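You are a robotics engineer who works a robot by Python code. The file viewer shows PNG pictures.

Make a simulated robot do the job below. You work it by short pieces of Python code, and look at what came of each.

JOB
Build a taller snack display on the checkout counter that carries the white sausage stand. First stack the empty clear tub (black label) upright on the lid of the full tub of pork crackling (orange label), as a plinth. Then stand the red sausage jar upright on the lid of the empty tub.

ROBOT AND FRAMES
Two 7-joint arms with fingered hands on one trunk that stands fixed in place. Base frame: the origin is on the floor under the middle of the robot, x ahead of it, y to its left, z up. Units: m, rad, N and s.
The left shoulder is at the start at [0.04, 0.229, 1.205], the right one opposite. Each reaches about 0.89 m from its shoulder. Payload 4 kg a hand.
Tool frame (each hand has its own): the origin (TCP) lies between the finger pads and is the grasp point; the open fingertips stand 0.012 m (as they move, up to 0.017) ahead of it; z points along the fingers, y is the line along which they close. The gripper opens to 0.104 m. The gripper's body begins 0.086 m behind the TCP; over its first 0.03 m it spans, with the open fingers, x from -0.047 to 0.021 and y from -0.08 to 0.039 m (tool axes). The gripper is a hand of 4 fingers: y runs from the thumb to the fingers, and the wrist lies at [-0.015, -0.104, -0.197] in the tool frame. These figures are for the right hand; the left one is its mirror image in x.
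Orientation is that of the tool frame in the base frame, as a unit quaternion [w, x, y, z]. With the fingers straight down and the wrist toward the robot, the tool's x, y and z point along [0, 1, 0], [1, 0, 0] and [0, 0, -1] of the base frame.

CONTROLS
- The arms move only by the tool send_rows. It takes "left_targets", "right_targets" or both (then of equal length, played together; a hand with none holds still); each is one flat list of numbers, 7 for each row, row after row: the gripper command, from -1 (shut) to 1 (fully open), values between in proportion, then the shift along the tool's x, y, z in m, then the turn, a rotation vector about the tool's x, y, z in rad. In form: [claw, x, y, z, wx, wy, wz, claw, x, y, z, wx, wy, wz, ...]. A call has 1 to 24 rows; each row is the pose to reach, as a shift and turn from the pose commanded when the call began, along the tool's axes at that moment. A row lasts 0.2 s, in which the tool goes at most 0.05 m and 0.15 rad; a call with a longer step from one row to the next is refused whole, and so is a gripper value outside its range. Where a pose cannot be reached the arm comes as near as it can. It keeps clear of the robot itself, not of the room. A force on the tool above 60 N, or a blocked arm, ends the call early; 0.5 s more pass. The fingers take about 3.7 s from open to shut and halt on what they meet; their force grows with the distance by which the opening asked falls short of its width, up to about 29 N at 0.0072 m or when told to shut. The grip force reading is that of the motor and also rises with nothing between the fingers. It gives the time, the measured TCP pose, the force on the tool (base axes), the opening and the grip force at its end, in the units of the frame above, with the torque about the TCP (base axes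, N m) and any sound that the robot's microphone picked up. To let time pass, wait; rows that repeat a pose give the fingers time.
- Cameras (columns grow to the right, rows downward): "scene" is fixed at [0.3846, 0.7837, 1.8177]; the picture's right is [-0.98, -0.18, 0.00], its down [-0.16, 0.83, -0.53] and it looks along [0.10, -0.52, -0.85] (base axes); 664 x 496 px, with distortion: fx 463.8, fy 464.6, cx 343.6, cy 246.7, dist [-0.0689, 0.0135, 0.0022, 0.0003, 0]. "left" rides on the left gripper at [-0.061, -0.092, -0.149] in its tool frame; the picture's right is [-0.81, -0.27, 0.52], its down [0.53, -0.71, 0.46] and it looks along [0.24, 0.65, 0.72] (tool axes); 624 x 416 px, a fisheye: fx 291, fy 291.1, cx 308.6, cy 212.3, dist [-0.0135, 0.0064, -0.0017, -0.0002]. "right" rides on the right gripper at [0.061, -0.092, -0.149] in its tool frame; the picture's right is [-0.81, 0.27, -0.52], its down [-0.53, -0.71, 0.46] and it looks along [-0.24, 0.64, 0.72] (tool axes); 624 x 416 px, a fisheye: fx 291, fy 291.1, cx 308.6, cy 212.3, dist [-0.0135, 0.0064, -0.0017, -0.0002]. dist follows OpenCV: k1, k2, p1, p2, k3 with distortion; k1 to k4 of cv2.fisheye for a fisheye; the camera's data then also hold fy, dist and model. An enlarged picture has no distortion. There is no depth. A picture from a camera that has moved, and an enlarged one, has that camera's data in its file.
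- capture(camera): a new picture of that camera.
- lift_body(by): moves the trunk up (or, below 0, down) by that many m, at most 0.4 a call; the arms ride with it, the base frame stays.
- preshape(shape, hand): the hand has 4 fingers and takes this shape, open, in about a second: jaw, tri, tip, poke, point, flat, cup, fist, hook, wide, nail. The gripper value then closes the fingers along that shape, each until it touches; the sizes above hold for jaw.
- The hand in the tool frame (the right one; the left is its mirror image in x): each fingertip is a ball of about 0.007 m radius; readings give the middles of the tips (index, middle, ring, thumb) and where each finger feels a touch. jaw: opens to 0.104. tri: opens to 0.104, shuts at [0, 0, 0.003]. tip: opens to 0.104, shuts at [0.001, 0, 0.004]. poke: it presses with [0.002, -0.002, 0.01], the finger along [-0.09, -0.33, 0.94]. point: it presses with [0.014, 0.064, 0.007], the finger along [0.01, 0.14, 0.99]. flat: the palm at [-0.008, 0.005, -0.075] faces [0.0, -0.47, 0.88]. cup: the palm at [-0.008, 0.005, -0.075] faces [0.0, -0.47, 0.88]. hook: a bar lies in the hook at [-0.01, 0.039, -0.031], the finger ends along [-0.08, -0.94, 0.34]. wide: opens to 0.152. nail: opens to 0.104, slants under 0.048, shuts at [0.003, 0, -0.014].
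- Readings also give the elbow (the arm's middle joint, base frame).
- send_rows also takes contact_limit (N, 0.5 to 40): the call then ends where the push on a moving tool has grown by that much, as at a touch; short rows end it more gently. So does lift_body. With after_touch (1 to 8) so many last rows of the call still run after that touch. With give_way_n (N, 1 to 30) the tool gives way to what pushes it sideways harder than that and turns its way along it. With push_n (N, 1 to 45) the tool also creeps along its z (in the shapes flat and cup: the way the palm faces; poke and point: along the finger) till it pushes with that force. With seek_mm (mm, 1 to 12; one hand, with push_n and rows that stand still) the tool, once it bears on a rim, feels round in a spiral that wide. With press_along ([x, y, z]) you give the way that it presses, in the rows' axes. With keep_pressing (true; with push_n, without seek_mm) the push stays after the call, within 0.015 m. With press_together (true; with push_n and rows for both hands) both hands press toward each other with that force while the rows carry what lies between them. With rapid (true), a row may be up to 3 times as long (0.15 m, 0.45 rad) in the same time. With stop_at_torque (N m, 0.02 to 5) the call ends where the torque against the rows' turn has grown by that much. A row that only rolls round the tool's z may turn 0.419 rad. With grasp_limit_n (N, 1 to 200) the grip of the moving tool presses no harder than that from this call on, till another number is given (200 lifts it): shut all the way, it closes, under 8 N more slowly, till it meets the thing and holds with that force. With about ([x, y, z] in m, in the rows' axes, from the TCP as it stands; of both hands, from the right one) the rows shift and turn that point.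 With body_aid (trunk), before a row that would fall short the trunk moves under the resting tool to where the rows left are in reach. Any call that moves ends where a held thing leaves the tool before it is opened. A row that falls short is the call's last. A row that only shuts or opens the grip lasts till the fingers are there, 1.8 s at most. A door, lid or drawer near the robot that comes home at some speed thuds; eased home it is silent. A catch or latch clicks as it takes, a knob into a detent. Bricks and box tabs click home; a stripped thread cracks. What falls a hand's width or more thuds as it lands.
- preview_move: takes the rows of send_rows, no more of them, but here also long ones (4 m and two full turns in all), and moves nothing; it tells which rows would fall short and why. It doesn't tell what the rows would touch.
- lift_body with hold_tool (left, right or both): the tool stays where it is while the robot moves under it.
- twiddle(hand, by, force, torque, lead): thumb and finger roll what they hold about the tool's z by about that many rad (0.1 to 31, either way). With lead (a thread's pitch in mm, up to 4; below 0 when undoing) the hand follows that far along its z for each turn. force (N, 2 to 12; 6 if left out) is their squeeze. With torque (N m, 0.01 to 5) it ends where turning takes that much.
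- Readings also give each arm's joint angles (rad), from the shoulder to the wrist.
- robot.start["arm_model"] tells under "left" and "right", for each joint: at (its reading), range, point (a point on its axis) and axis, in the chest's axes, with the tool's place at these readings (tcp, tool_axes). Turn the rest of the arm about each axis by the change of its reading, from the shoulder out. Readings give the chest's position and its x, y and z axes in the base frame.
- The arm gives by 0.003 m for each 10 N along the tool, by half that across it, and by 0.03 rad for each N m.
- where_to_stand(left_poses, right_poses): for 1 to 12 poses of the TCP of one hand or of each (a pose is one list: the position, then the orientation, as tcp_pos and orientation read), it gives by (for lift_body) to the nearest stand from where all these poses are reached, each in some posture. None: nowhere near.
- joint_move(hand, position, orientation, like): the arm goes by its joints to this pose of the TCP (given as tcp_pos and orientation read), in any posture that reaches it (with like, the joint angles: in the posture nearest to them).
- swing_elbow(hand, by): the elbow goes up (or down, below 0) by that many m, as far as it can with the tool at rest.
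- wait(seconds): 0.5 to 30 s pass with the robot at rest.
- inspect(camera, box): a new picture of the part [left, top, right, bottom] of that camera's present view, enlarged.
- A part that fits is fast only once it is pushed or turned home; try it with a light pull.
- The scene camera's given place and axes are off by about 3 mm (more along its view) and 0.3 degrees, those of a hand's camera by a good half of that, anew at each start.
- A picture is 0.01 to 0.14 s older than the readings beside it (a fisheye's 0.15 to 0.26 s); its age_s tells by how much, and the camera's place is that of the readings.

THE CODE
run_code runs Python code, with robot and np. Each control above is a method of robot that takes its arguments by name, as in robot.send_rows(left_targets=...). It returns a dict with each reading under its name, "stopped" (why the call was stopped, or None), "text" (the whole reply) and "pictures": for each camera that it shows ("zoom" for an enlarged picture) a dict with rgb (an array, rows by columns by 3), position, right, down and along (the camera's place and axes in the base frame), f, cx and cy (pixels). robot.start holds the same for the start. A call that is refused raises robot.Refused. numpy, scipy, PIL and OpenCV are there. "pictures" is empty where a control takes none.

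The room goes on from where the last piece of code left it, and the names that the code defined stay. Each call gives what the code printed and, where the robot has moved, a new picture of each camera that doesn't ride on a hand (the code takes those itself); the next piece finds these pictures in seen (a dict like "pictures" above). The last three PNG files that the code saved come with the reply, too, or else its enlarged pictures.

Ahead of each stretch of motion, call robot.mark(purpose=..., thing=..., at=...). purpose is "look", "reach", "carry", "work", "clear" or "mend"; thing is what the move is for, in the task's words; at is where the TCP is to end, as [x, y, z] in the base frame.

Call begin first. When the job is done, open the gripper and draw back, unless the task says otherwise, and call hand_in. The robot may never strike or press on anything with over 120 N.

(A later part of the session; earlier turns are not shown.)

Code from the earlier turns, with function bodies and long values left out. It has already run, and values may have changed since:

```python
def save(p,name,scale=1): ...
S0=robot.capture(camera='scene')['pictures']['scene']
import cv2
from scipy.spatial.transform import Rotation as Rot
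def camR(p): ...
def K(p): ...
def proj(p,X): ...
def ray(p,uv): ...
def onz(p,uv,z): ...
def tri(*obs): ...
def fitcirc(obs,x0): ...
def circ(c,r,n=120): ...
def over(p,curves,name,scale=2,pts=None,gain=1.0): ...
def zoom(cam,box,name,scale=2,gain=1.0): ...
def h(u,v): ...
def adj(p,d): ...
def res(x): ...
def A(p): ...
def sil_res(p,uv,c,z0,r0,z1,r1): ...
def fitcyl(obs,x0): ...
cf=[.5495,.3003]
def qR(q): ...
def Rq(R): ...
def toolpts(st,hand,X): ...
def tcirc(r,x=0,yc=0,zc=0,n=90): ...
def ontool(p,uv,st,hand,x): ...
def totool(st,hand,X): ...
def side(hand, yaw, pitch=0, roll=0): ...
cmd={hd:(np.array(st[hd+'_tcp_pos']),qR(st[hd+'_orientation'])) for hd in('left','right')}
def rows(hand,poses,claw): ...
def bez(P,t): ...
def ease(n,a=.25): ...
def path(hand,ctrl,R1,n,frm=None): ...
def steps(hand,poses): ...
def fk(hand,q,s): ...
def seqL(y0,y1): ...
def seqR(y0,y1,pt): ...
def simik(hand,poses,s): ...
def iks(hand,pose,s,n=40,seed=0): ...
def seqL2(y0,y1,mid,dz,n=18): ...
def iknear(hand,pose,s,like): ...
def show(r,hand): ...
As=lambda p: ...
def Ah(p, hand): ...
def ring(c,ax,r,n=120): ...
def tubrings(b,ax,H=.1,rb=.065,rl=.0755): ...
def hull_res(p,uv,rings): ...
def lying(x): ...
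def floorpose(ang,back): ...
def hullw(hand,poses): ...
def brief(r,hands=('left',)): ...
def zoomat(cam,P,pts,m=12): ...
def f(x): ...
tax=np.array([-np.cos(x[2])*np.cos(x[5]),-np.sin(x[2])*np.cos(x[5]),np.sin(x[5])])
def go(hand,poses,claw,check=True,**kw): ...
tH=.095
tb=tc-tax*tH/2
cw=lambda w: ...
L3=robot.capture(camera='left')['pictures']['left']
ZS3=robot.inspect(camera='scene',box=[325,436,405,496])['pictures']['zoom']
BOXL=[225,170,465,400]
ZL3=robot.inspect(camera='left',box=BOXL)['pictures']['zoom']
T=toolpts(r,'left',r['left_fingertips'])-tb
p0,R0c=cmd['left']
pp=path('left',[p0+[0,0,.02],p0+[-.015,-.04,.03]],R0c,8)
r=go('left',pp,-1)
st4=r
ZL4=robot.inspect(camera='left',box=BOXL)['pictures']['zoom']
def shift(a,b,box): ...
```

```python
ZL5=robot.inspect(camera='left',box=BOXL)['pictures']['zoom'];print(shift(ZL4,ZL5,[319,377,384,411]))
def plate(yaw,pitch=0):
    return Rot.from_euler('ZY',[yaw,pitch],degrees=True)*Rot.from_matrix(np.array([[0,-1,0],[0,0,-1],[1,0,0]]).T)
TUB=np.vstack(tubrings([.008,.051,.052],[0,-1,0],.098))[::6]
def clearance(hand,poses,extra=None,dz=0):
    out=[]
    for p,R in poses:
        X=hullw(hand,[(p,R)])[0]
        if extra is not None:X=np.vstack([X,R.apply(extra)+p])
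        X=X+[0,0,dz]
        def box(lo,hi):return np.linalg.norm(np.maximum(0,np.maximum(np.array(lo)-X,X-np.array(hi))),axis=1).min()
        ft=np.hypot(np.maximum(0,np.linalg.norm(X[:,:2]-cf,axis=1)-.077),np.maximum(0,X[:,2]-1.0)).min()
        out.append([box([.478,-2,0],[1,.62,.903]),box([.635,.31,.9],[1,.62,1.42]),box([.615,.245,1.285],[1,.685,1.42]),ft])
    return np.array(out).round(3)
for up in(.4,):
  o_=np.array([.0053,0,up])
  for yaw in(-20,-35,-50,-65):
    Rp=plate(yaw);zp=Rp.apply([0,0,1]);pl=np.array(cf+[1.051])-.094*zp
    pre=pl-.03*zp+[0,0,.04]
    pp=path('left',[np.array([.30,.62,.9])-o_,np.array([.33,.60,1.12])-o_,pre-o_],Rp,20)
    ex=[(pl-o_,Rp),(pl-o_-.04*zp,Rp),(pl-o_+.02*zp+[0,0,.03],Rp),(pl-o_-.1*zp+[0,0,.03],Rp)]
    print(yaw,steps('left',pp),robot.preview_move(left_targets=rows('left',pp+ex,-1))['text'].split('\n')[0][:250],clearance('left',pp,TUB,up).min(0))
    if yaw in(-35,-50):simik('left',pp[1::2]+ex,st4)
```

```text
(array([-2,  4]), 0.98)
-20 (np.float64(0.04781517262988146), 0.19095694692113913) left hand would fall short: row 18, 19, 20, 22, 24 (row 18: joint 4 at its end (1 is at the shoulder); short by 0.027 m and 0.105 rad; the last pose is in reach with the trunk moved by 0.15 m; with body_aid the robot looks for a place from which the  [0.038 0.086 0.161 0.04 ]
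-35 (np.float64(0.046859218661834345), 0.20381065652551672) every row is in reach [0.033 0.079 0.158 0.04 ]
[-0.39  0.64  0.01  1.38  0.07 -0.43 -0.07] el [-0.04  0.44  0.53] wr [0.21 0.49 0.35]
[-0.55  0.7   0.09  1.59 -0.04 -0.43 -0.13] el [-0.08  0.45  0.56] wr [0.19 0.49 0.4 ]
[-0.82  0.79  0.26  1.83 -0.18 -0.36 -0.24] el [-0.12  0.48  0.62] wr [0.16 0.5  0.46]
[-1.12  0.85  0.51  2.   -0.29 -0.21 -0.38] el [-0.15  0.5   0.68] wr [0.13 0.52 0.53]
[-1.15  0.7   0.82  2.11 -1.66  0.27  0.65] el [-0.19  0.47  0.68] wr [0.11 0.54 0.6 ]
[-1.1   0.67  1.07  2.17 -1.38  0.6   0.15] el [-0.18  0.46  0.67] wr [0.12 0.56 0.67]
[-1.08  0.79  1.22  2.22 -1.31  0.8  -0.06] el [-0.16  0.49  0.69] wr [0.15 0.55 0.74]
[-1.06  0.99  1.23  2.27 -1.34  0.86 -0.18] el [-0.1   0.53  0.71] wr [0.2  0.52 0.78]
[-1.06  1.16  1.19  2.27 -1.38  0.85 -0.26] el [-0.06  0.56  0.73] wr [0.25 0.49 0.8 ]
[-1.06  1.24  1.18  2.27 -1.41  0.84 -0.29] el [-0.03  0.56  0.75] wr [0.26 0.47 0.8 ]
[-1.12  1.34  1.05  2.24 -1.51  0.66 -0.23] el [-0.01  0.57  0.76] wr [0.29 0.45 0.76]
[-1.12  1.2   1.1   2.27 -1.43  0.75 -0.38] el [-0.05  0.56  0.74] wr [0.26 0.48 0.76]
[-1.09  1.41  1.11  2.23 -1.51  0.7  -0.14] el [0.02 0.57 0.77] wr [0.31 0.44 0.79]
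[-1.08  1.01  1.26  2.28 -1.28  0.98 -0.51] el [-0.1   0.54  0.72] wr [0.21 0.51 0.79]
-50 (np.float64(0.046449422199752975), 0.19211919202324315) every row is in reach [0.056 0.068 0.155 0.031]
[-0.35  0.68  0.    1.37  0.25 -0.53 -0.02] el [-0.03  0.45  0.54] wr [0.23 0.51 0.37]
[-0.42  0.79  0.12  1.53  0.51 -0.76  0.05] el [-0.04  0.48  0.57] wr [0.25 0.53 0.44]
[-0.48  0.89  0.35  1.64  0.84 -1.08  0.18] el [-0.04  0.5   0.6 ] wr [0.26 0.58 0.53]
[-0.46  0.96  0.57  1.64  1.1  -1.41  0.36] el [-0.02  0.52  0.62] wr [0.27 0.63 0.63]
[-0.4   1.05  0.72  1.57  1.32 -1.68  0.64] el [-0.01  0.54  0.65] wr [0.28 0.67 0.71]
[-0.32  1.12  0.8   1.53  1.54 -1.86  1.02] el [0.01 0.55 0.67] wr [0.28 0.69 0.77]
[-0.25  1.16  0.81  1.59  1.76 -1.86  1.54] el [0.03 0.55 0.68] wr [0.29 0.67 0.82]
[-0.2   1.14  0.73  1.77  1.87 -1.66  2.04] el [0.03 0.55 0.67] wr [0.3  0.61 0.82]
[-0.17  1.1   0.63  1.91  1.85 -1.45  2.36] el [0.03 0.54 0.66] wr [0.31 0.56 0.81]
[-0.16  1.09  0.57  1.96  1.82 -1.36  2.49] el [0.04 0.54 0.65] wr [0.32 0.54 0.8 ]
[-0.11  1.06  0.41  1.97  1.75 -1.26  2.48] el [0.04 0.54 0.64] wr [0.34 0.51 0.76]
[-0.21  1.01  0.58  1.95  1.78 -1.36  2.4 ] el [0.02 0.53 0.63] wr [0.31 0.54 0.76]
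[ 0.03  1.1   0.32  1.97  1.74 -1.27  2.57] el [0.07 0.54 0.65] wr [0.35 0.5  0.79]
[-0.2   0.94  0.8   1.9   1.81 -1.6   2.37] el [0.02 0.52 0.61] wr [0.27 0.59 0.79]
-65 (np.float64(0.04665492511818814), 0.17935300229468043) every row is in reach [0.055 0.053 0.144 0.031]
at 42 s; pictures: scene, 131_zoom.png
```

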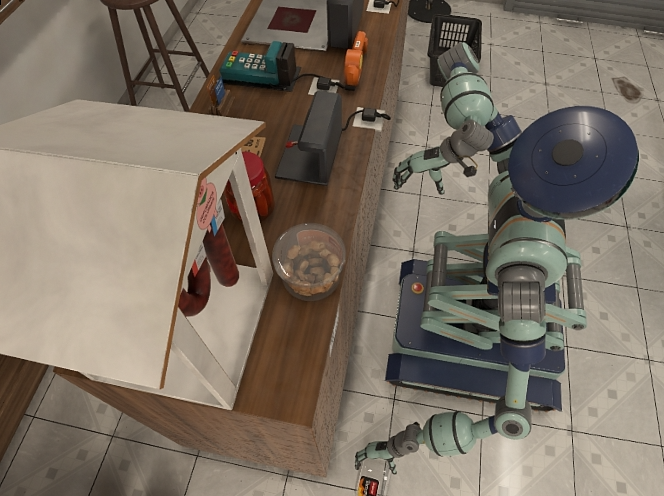

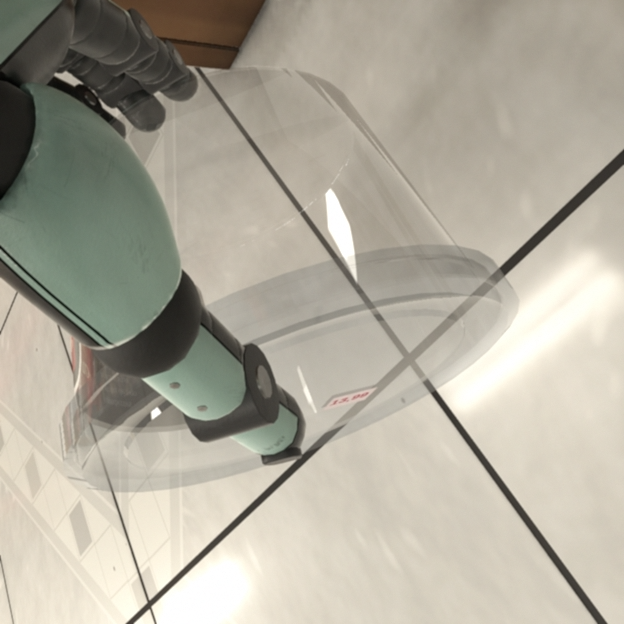

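```python
robot.mark(purpose='mend',thing='empty clear tub (black label)',at=[float(v) for v in cmd['left'][0]+[0,0,.4]])
r=robot.lift_body(by=.4);brief(r,('left','right'));st5=r
cmd['left']=(cmd['left'][0]+[0,0,.4],cmd['left'][1]);cmd['right']=(np.array(r['right_tcp_pos']),cmd['right'][1])
ZL6=robot.inspect(camera='left',box=BOXL)['pictures']['zoom'];print(shift(ZL4,ZL6,[319,377,384,411]))
Rp=plate(-55);zp=Rp.apply([0,0,1]);pl=np.array(cf+[1.051])-.094*zp
pre=pl-.04*zp+[0,0,.05]
pp=path('left',[[.29,.61,.9],[.31,.60,1.15],pre],Rp,40)
print(steps('left',pp));print(np.c_[[p for p,R in pp],[R.apply([0,0,1]) for p,R in pp],clearance('left',pp,TUB)][1::2].round(3))
ex=[(pl,Rp),(pl-.04*zp,Rp),(pl+.02*zp+[0,0,.03],Rp),(pl-.1*zp+[0,0,.03],Rp)]
print(robot.preview_move(left_targets=rows('left',pp[1::2]+ex,-1))['text'])
```

```text
stopped: None t 48.0 chest [0.0162, -0.0013, 1.1958] [0.9999, 0.0, -0.0132]
  left_tcp_pos: [0.3183, 0.568, 0.5378]
  left_orientation: [-0.218, 0.733, 0.629, 0.14]
  left_force: [-0.4, 0.7, -1.1]
  left_ft_torque: [-0.03, 0.0, -0.02]
  left_gripper_width: 0.1049
  left_grasp_force: 7.2
  left_fingertips: [[-0.0055, 0.0589, 0.002], [0.0103, 0.0573, 0.0039], [0.0266, 0.0573, -0.0002], [0.0014, -0.0605, 0.0011]]
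  left_touch: [[-0.0061, 0.0524, -0.0086], [0.0107, 0.0518, 0.0036], [0.0268, 0.0508, 0.0002], [-0.0013, -0.0462, -0.0204]]
  left_joint angles: [-0.337, 0.613, -0.002, 1.29, 0.115, -0.41, -0.04]
  left_elbow: [-0.0226, 0.4287, 0.9214]
  right_tcp_pos: [0.3383, -0.0307, 1.2607]
  right_orientation: [0.001, 0.708, 0.706, 0.0]
  right_force: [0.7, -0.5, 0.2]
  right_ft_torque: [0.02, 0.01, 0.0]
  right_gripper_width: 0.1039
  right_grasp_force: 0.0
  right_fingertips: [[0.0066, 0.0581, 0.0037], [-0.0108, 0.0592, 0.0041], [-0.0281, 0.0592, -0.0001], [-0.0002, -0.059, 0.0023]]
  right_joint angles: [2.344, 0.463, -1.351, 2.159, -1.332, 1.738, -1.414]
  right_elbow: [0.2661, -0.3568, 1.4254]
(array([ 2, -4]), 0.98)
(np.float64(0.02364125921731567), 0.09392436109265713)
[[ 0.318  0.57   0.547 -0.084  0.476 -0.875  0.056  0.362  0.624  0.175]
 [ 0.316  0.572  0.564 -0.118  0.434 -0.893  0.057  0.35   0.607  0.181]
 [ 0.314  0.574  0.589 -0.166  0.365 -0.916  0.059  0.334  0.582  0.19 ]
 [ 0.312  0.578  0.623 -0.221  0.264 -0.939  0.06   0.315  0.55   0.203]
 [ 0.31   0.581  0.666 -0.277  0.129 -0.952  0.058  0.297  0.514  0.221]
 [ 0.308  0.585  0.713 -0.318 -0.026 -0.948  0.059  0.269  0.468  0.233]
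 [ 0.308  0.587  0.76  -0.335 -0.184 -0.924  0.061  0.248  0.424  0.232]
 [ 0.308  0.589  0.808 -0.33  -0.339 -0.881  0.066  0.236  0.385  0.234]
 [ 0.309  0.588  0.855 -0.302 -0.485 -0.821  0.074  0.232  0.353  0.23 ]
 [ 0.313  0.586  0.902 -0.251 -0.618 -0.745  0.084  0.235  0.32   0.215]
 [ 0.319  0.581  0.949 -0.18  -0.732 -0.657  0.09   0.241  0.286  0.197]
 [ 0.329  0.571  0.994 -0.091 -0.824 -0.56   0.09   0.24   0.258  0.175]
 [ 0.343  0.556  1.036  0.012 -0.89  -0.456  0.098  0.222  0.235  0.15 ]
 [ 0.364  0.534  1.072  0.127 -0.928 -0.35   0.112  0.198  0.216  0.128]
 [ 0.391  0.504  1.096  0.248 -0.937 -0.245  0.122  0.168  0.199  0.086]
 [ 0.419  0.473  1.106  0.361 -0.92  -0.155  0.12   0.133  0.177  0.053]
 [ 0.441  0.447  1.107  0.449 -0.889 -0.088  0.114  0.105  0.158  0.045]
 [ 0.457  0.428  1.105  0.514 -0.857 -0.041  0.109  0.084  0.149  0.048]
 [ 0.468  0.416  1.102  0.555 -0.832 -0.013  0.106  0.07   0.145  0.049]
 [ 0.473  0.41   1.101  0.574 -0.819  0.     0.104  0.064  0.144  0.05 ]]
every row is in reach
left fingertips at the last pose, as now bent (base frame): [[0.444, 0.46, 1.022], [0.431, 0.449, 1.024], [0.417, 0.442, 1.024], [0.438, 0.457, 1.142]]
at 48 s; pictures: scene, 138_zoom.png
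```

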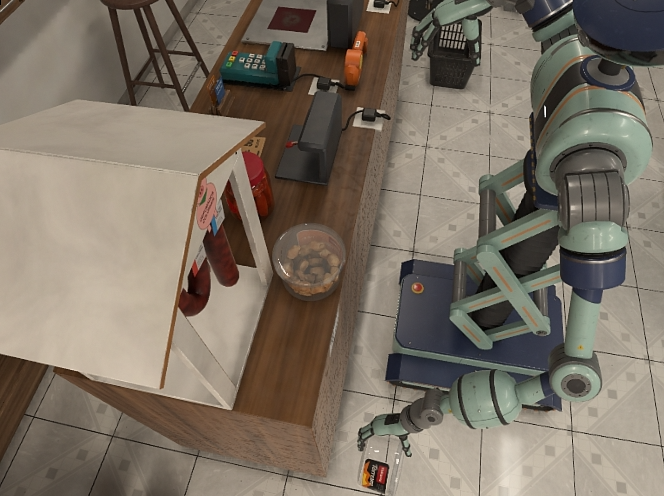

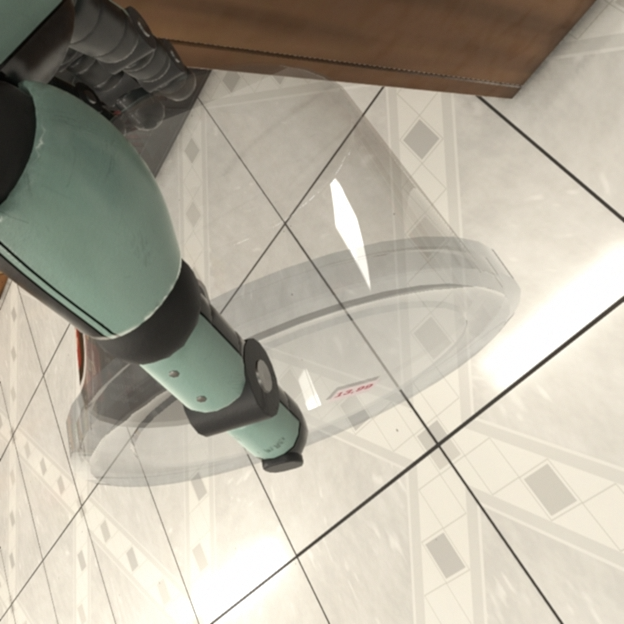

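```python
robot.mark(purpose='carry',thing='empty clear tub (black label)',at=[float(v) for v in pre])
r=go('left',pp[:20],-1,check=False)
ok=r['stopped'] is None and np.linalg.norm(np.array(r['left_tcp_pos'])-pp[19][0])<.012 and r['left_grasp_force']>3
if ok:
    r=go('left',pp[20:],-1)
st6=r
ZL7=robot.inspect(camera='left',box=BOXL)['pictures']['zoom'];print(shift(ZL4,ZL7,[319,377,384,411]))
L7=robot.capture(camera='left')['pictures']['left']
tr=[toolpts(r,'left',c) for c in tubrings([.008,.051,.052],[0,-1,0],.098)]+[circ(cf+[1.0],.0755)]
ZS7=robot.inspect(camera='scene',box=[260,210,400,345])['pictures']['zoom']
over(Ah(L7,'left'),tr,'o1.png');over(As(ZS7),tr,'o2.png');over(Ah(ZL7,'left'),tr,'o3.png')
```

```text
stopped: None t 53.2 chest [0.0163, -0.0012, 1.1957] [0.9999, 0.0, -0.0133]
  left_tcp_pos: [0.3142, 0.5851, 0.9029]
  left_orientation: [-0.004, 0.344, 0.869, -0.357]
  left_force: [0.5, -0.4, -1.0]
  left_ft_torque: [-0.02, -0.02, 0.01]
  left_gripper_width: 0.1048
  left_grasp_force: 7.6
  left_fingertips: [[-0.0055, 0.0589, 0.002], [0.0103, 0.0573, 0.0039], [0.027, 0.056, 0.0005], [0.0014, -0.0605, 0.0011]]
  left_touch: [[-0.0058, 0.0524, -0.0063], [0.0108, 0.0517, 0.0035], [0.0263, 0.0515, 0.0011], [-0.001, -0.0459, -0.021]]
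  left_joint angles: [-0.463, 1.051, 0.775, 1.618, 1.34, -1.71, 0.62]
  left_elbow: [-0.0086, 0.5376, 1.053]
  err [ 0.0012 -0.0007  0.0009] [0.001 0.004 0.002]
stopped: None t 58.7 chest [0.0162, -0.0012, 1.1953] [0.9999, 0.0, -0.0132]
  left_tcp_pos: [0.4734, 0.4093, 1.1002]
  left_orientation: [0.213, -0.214, 0.676, -0.672]
  left_force: [0.7, 0.0, 0.4]
  left_ft_torque: [0.0, -0.03, 0.0]
  left_gripper_width: 0.1049
  left_grasp_force: 7.6
  left_fingertips: [[-0.0055, 0.0589, 0.002], [0.0103, 0.0573, 0.0039], [0.027, 0.0578, 0.0012], [0.0011, -0.0602, 0.0015]]
  left_touch: [[-0.0065, 0.052, -0.0074], [0.0116, 0.0509, 0.0032], [0.0269, 0.0523, 0.0013], [-0.0007, -0.046, -0.0209]]
  left_joint angles: [-0.372, 1.265, 0.674, 1.866, 2.046, -1.269, 2.3]
  left_elbow: [0.0316, 0.5646, 1.11]
  err [ 0.0008 -0.0008 -0.0008] [0.005 0.003 0.003]
(array([-4, -3]), 0.92)
at 59 s; pictures: scene, o1.png, o2.png, o3.png
```

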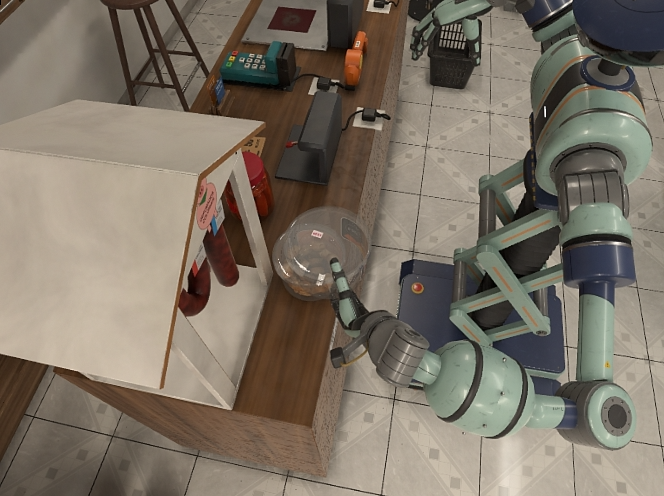

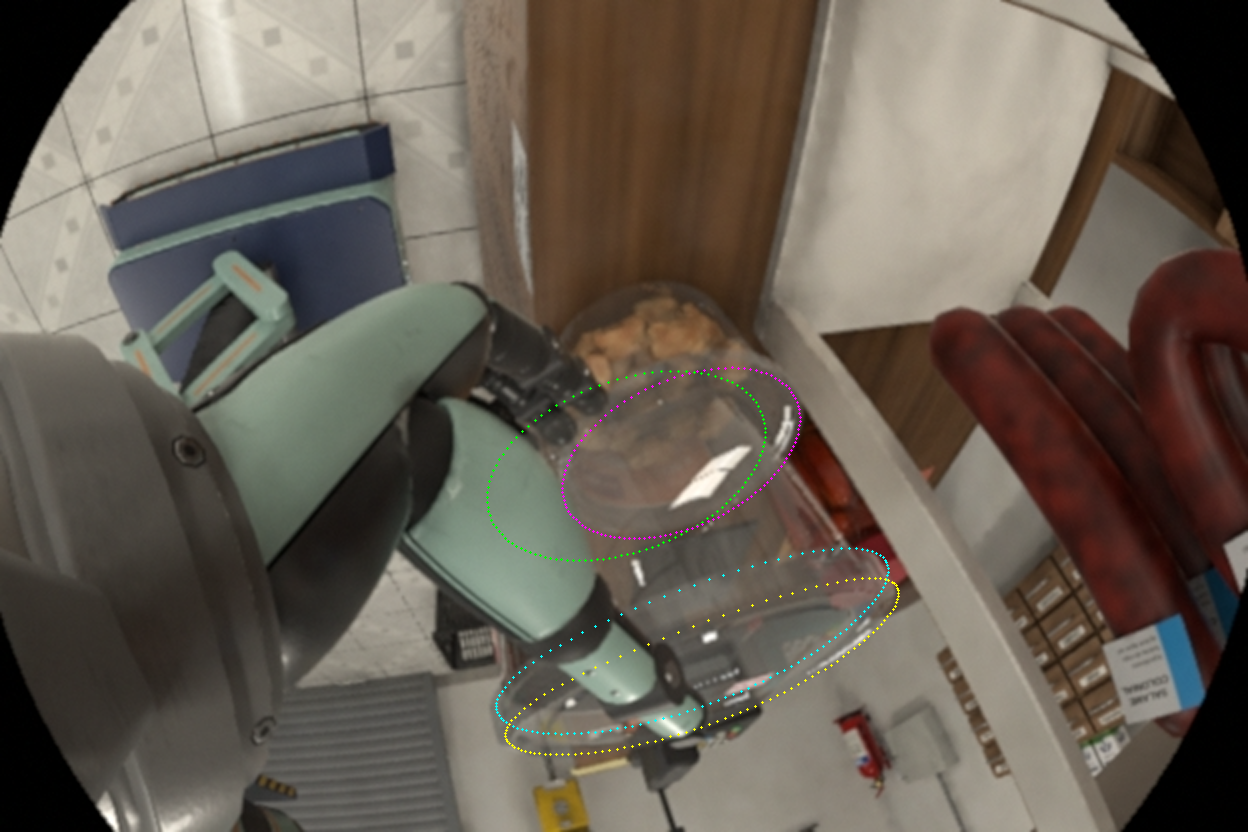

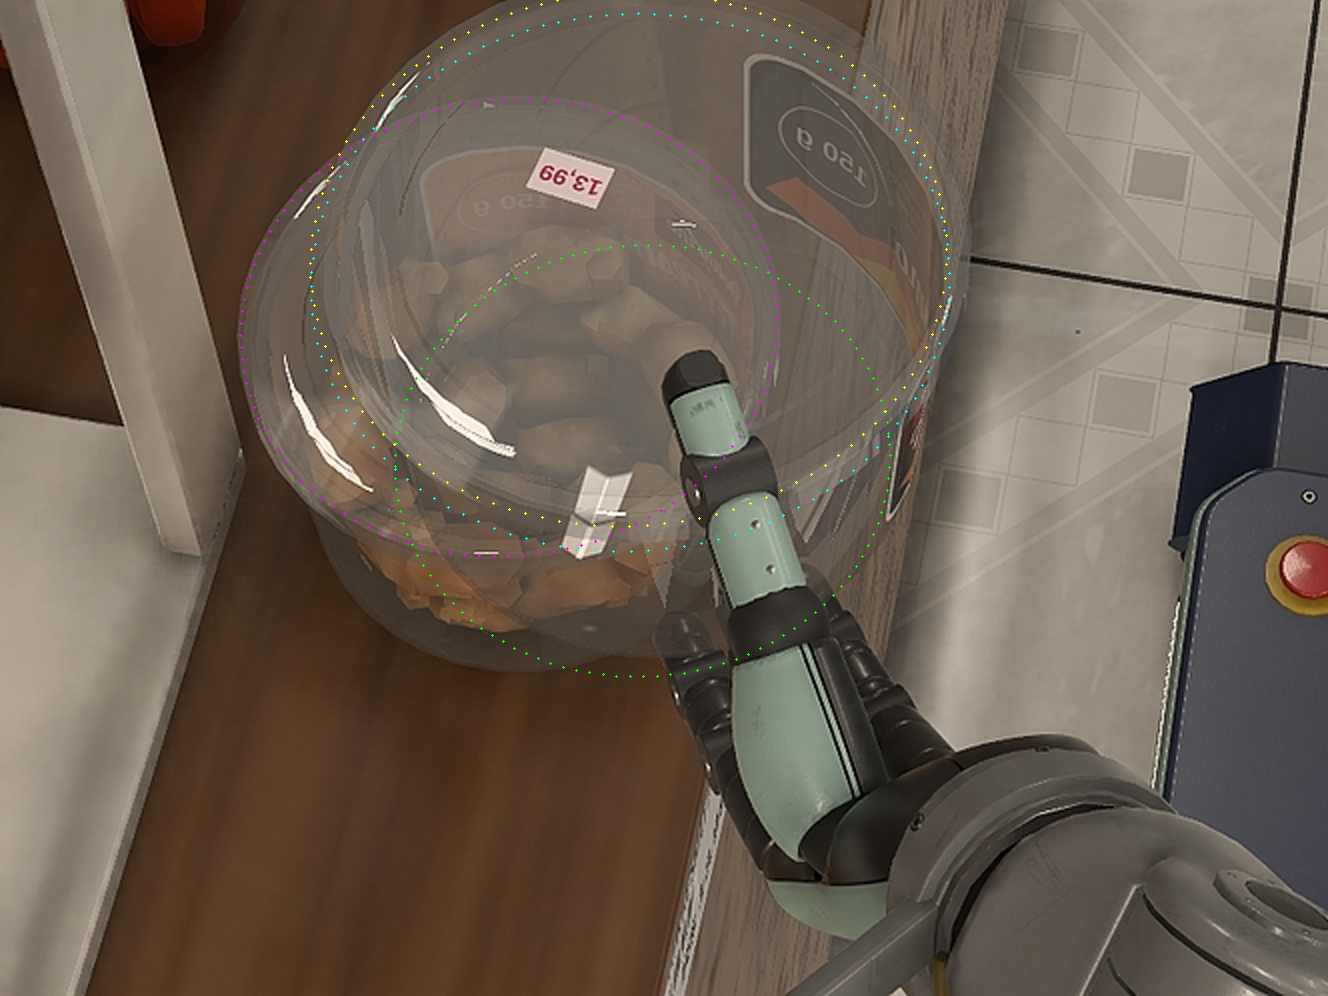

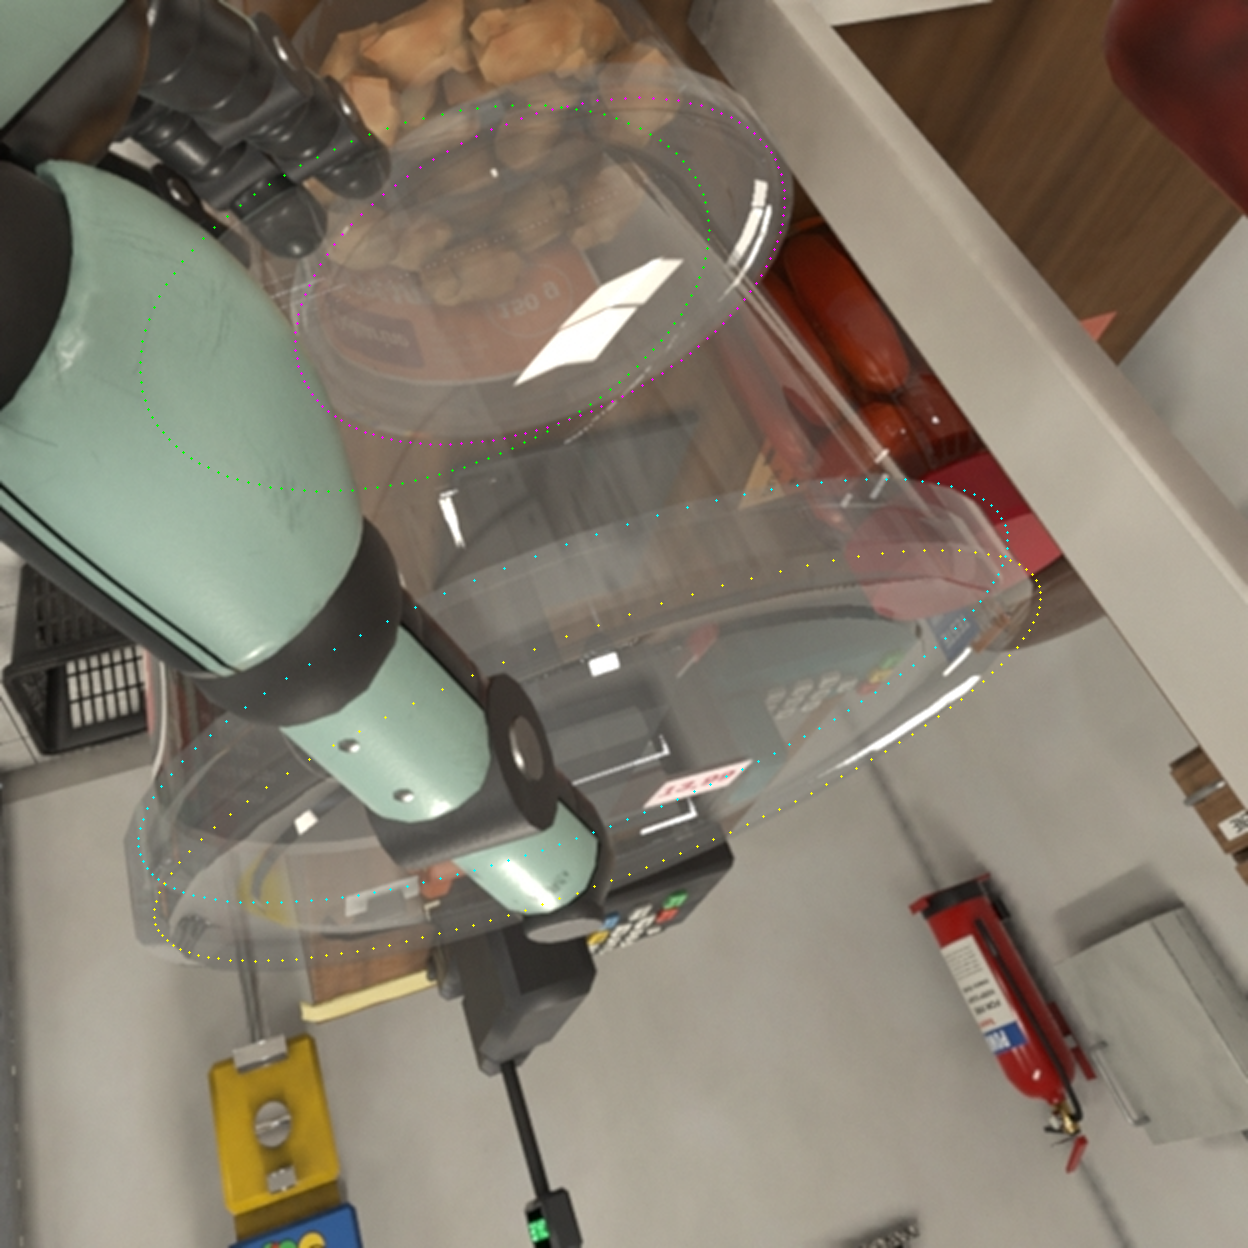

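```python
tr=[toolpts(st6,'left',c) for c in tubrings([.012,.051,.054],[0,-1,0],.098)]+[circ(cf+[1.0],.0755)]
R7=robot.capture(camera='right')['pictures']['right']
ZR7=zoomat('right',R7,np.vstack(tr),2);over(Ah(ZR7,'right'),tr,'o1.png')
ZS7=zoomat('scene',S0,np.vstack(tr),5);over(As(ZS7),tr,'o2.png',gain=1.5)
```

```text
at 62 s; pictures: o1.png, o2.png
```

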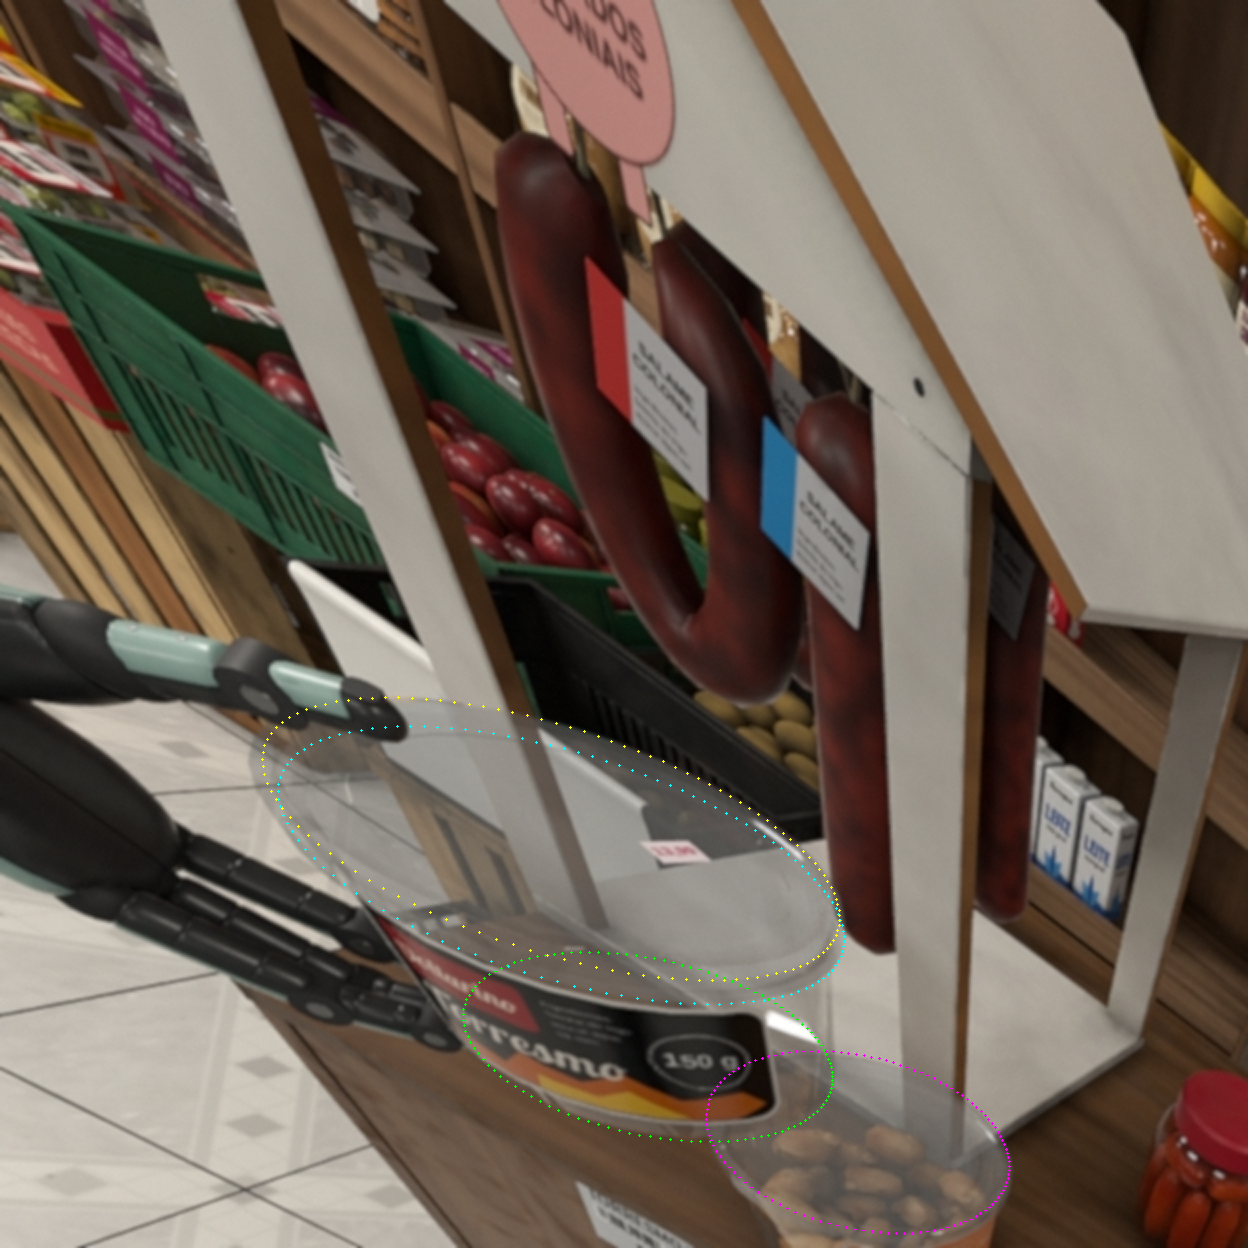

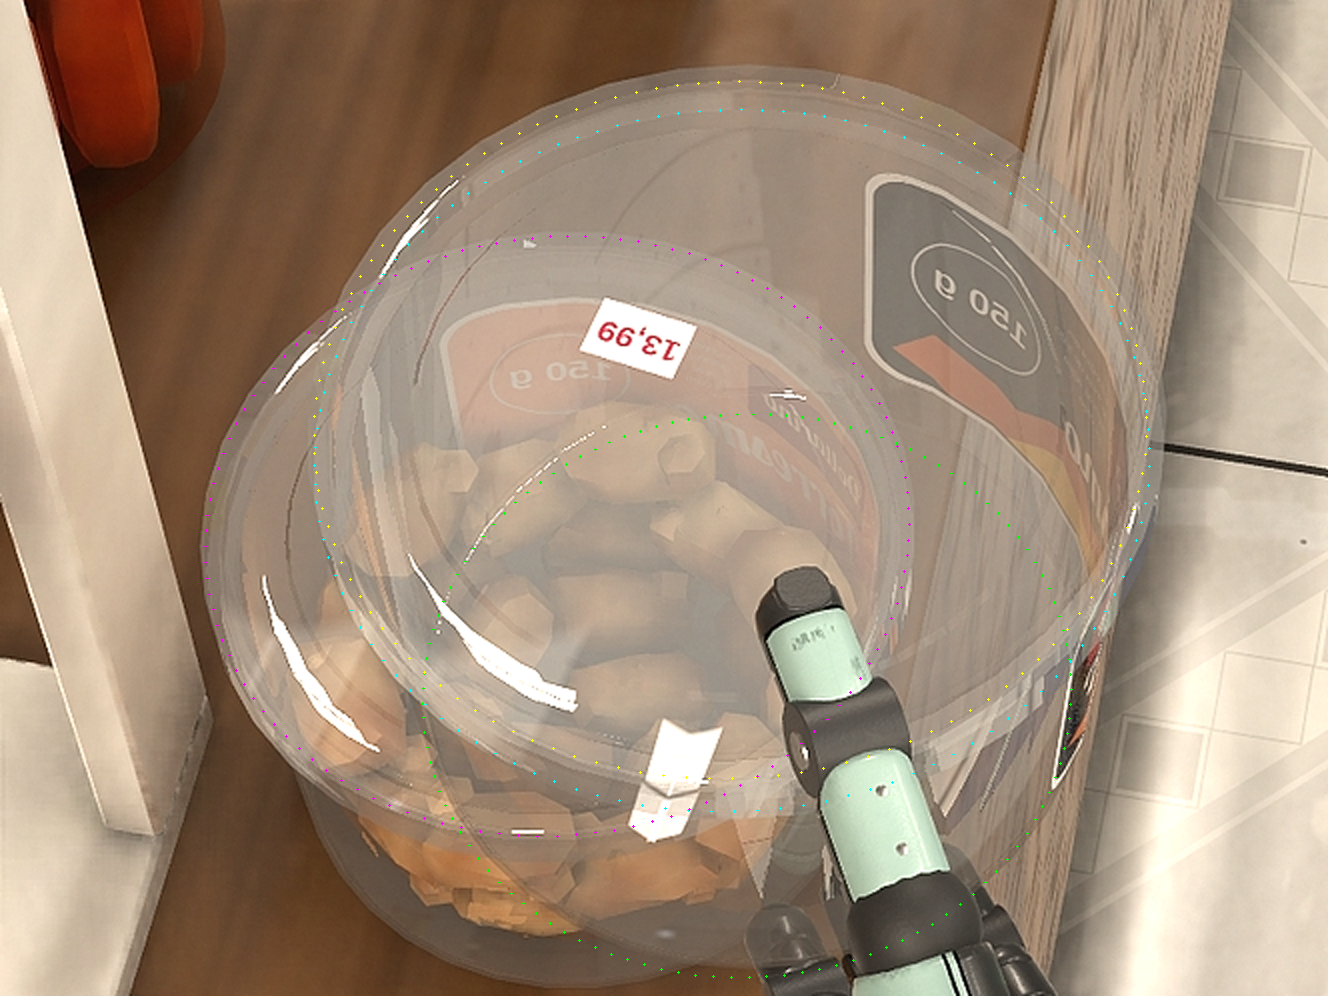

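```python
pl=np.array(cf+[1.051])-Rp.apply([.013,0,.0915])
robot.mark(purpose='carry',thing='empty clear tub (black label)',at=[float(v) for v in pl])
r=go('left',path('left',[pl+[0,0,.04],pl+[0,0,.009]],Rp,9),-1)
ds=[(pl+[0,0,z],Rp) for z in np.arange(.008,-.0051,-.001)]
r=go('left',ds,-1,contact_limit=1.5);st7=r
print(pl)
tr=[toolpts(r,'left',c) for c in tubrings([.013,.051,.054],[0,-1,0],.098)]+[circ(cf+[1.0],.0755)]
ZR7=zoomat('right',R7,np.vstack(tr),2);over(Ah(ZR7,'right'),tr,'o1.png')
ZS7=zoomat('scene',S0,np.vstack(tr),5);over(As(ZS7),tr,'o2.png',gain=1.5)
ZL7=robot.inspect(camera='left',box=BOXL)['pictures']['zoom'];print(shift(ZL4,ZL7,[319,377,384,411]));over(Ah(ZL7,'left'),tr,'o3.png')
```

```text
stopped: None t 65.0 chest [0.0164, 0.0001, 1.1977] [0.9999, 0.0, -0.0134]
  left_tcp_pos: [0.5087, 0.3824, 1.0599]
  left_orientation: [-0.211, 0.214, -0.673, 0.675]
  left_force: [-0.3, 0.1, -0.5]
  left_ft_torque: [0.05, -0.04, 0.01]
  left_gripper_width: 0.1049
  left_grasp_force: 7.5
  left_fingertips: [[-0.0055, 0.0589, 0.002], [0.0103, 0.0573, 0.0039], [0.0272, 0.0572, 0.0008], [0.0011, -0.0607, 0.0015]]
  left_touch: [[-0.0076, 0.0522, -0.0068], [0.0111, 0.0521, 0.0046], [0.0268, 0.0518, 0.0005], [-0.001, -0.0455, -0.021]]
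  left_joint angles: [-0.36, 1.433, 0.389, 1.838, 2.164, -0.981, 2.185]
  left_elbow: [0.0541, 0.5733, 1.1556]
  err [ 0.001  -0.0003 -0.0001] [-0.004  0.003 -0.   ]
stopped: stopped in row 12 (left hand): the force on the tool changed by as much as was asked; the commanded pose now lies on the row's line, as far along as the tool got t 68.2 chest [0.0163, 0.0001, 1.1977] [0.9999, 0.0, -0.0134]
  left_tcp_pos: [0.5075, 0.3805, 1.0503]
  left_orientation: [-0.212, 0.212, -0.674, 0.675]
  left_force: [0.5, 0.6, 0.1]
  left_ft_torque: [0.05, -0.02, 0.01]
  left_gripper_width: 0.1053
  left_grasp_force: 7.4
  left_fingertips: [[-0.0055, 0.0589, 0.002], [0.0111, 0.0575, 0.005], [0.0272, 0.0572, 0.0008], [0.0006, -0.0602, 0.001]]
  left_touch: [[-0.0069, 0.0519, -0.0071], [0.0112, 0.0513, 0.0037], [0.0266, 0.0517, 0.0009], [-0.0013, -0.0461, -0.0216]]
  left_joint angles: [-0.401, 1.436, 0.396, 1.84, 2.176, -0.953, 2.157]
  left_elbow: [0.0508, 0.5699, 1.1553]
  stopped in row 12 (left hand): the force on the tool changed by as much as was asked; the commanded pose now lies on the row's line, as far along as the tool got
  err [-0.0002 -0.0022  0.0043] [-0.001 -0.    -0.002]
[0.50766673 0.38270891 1.051     ]
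(array([-4,  0]), 0.93)
at 70 s; pictures: scene, o1.png, o2.png, o3.png
```

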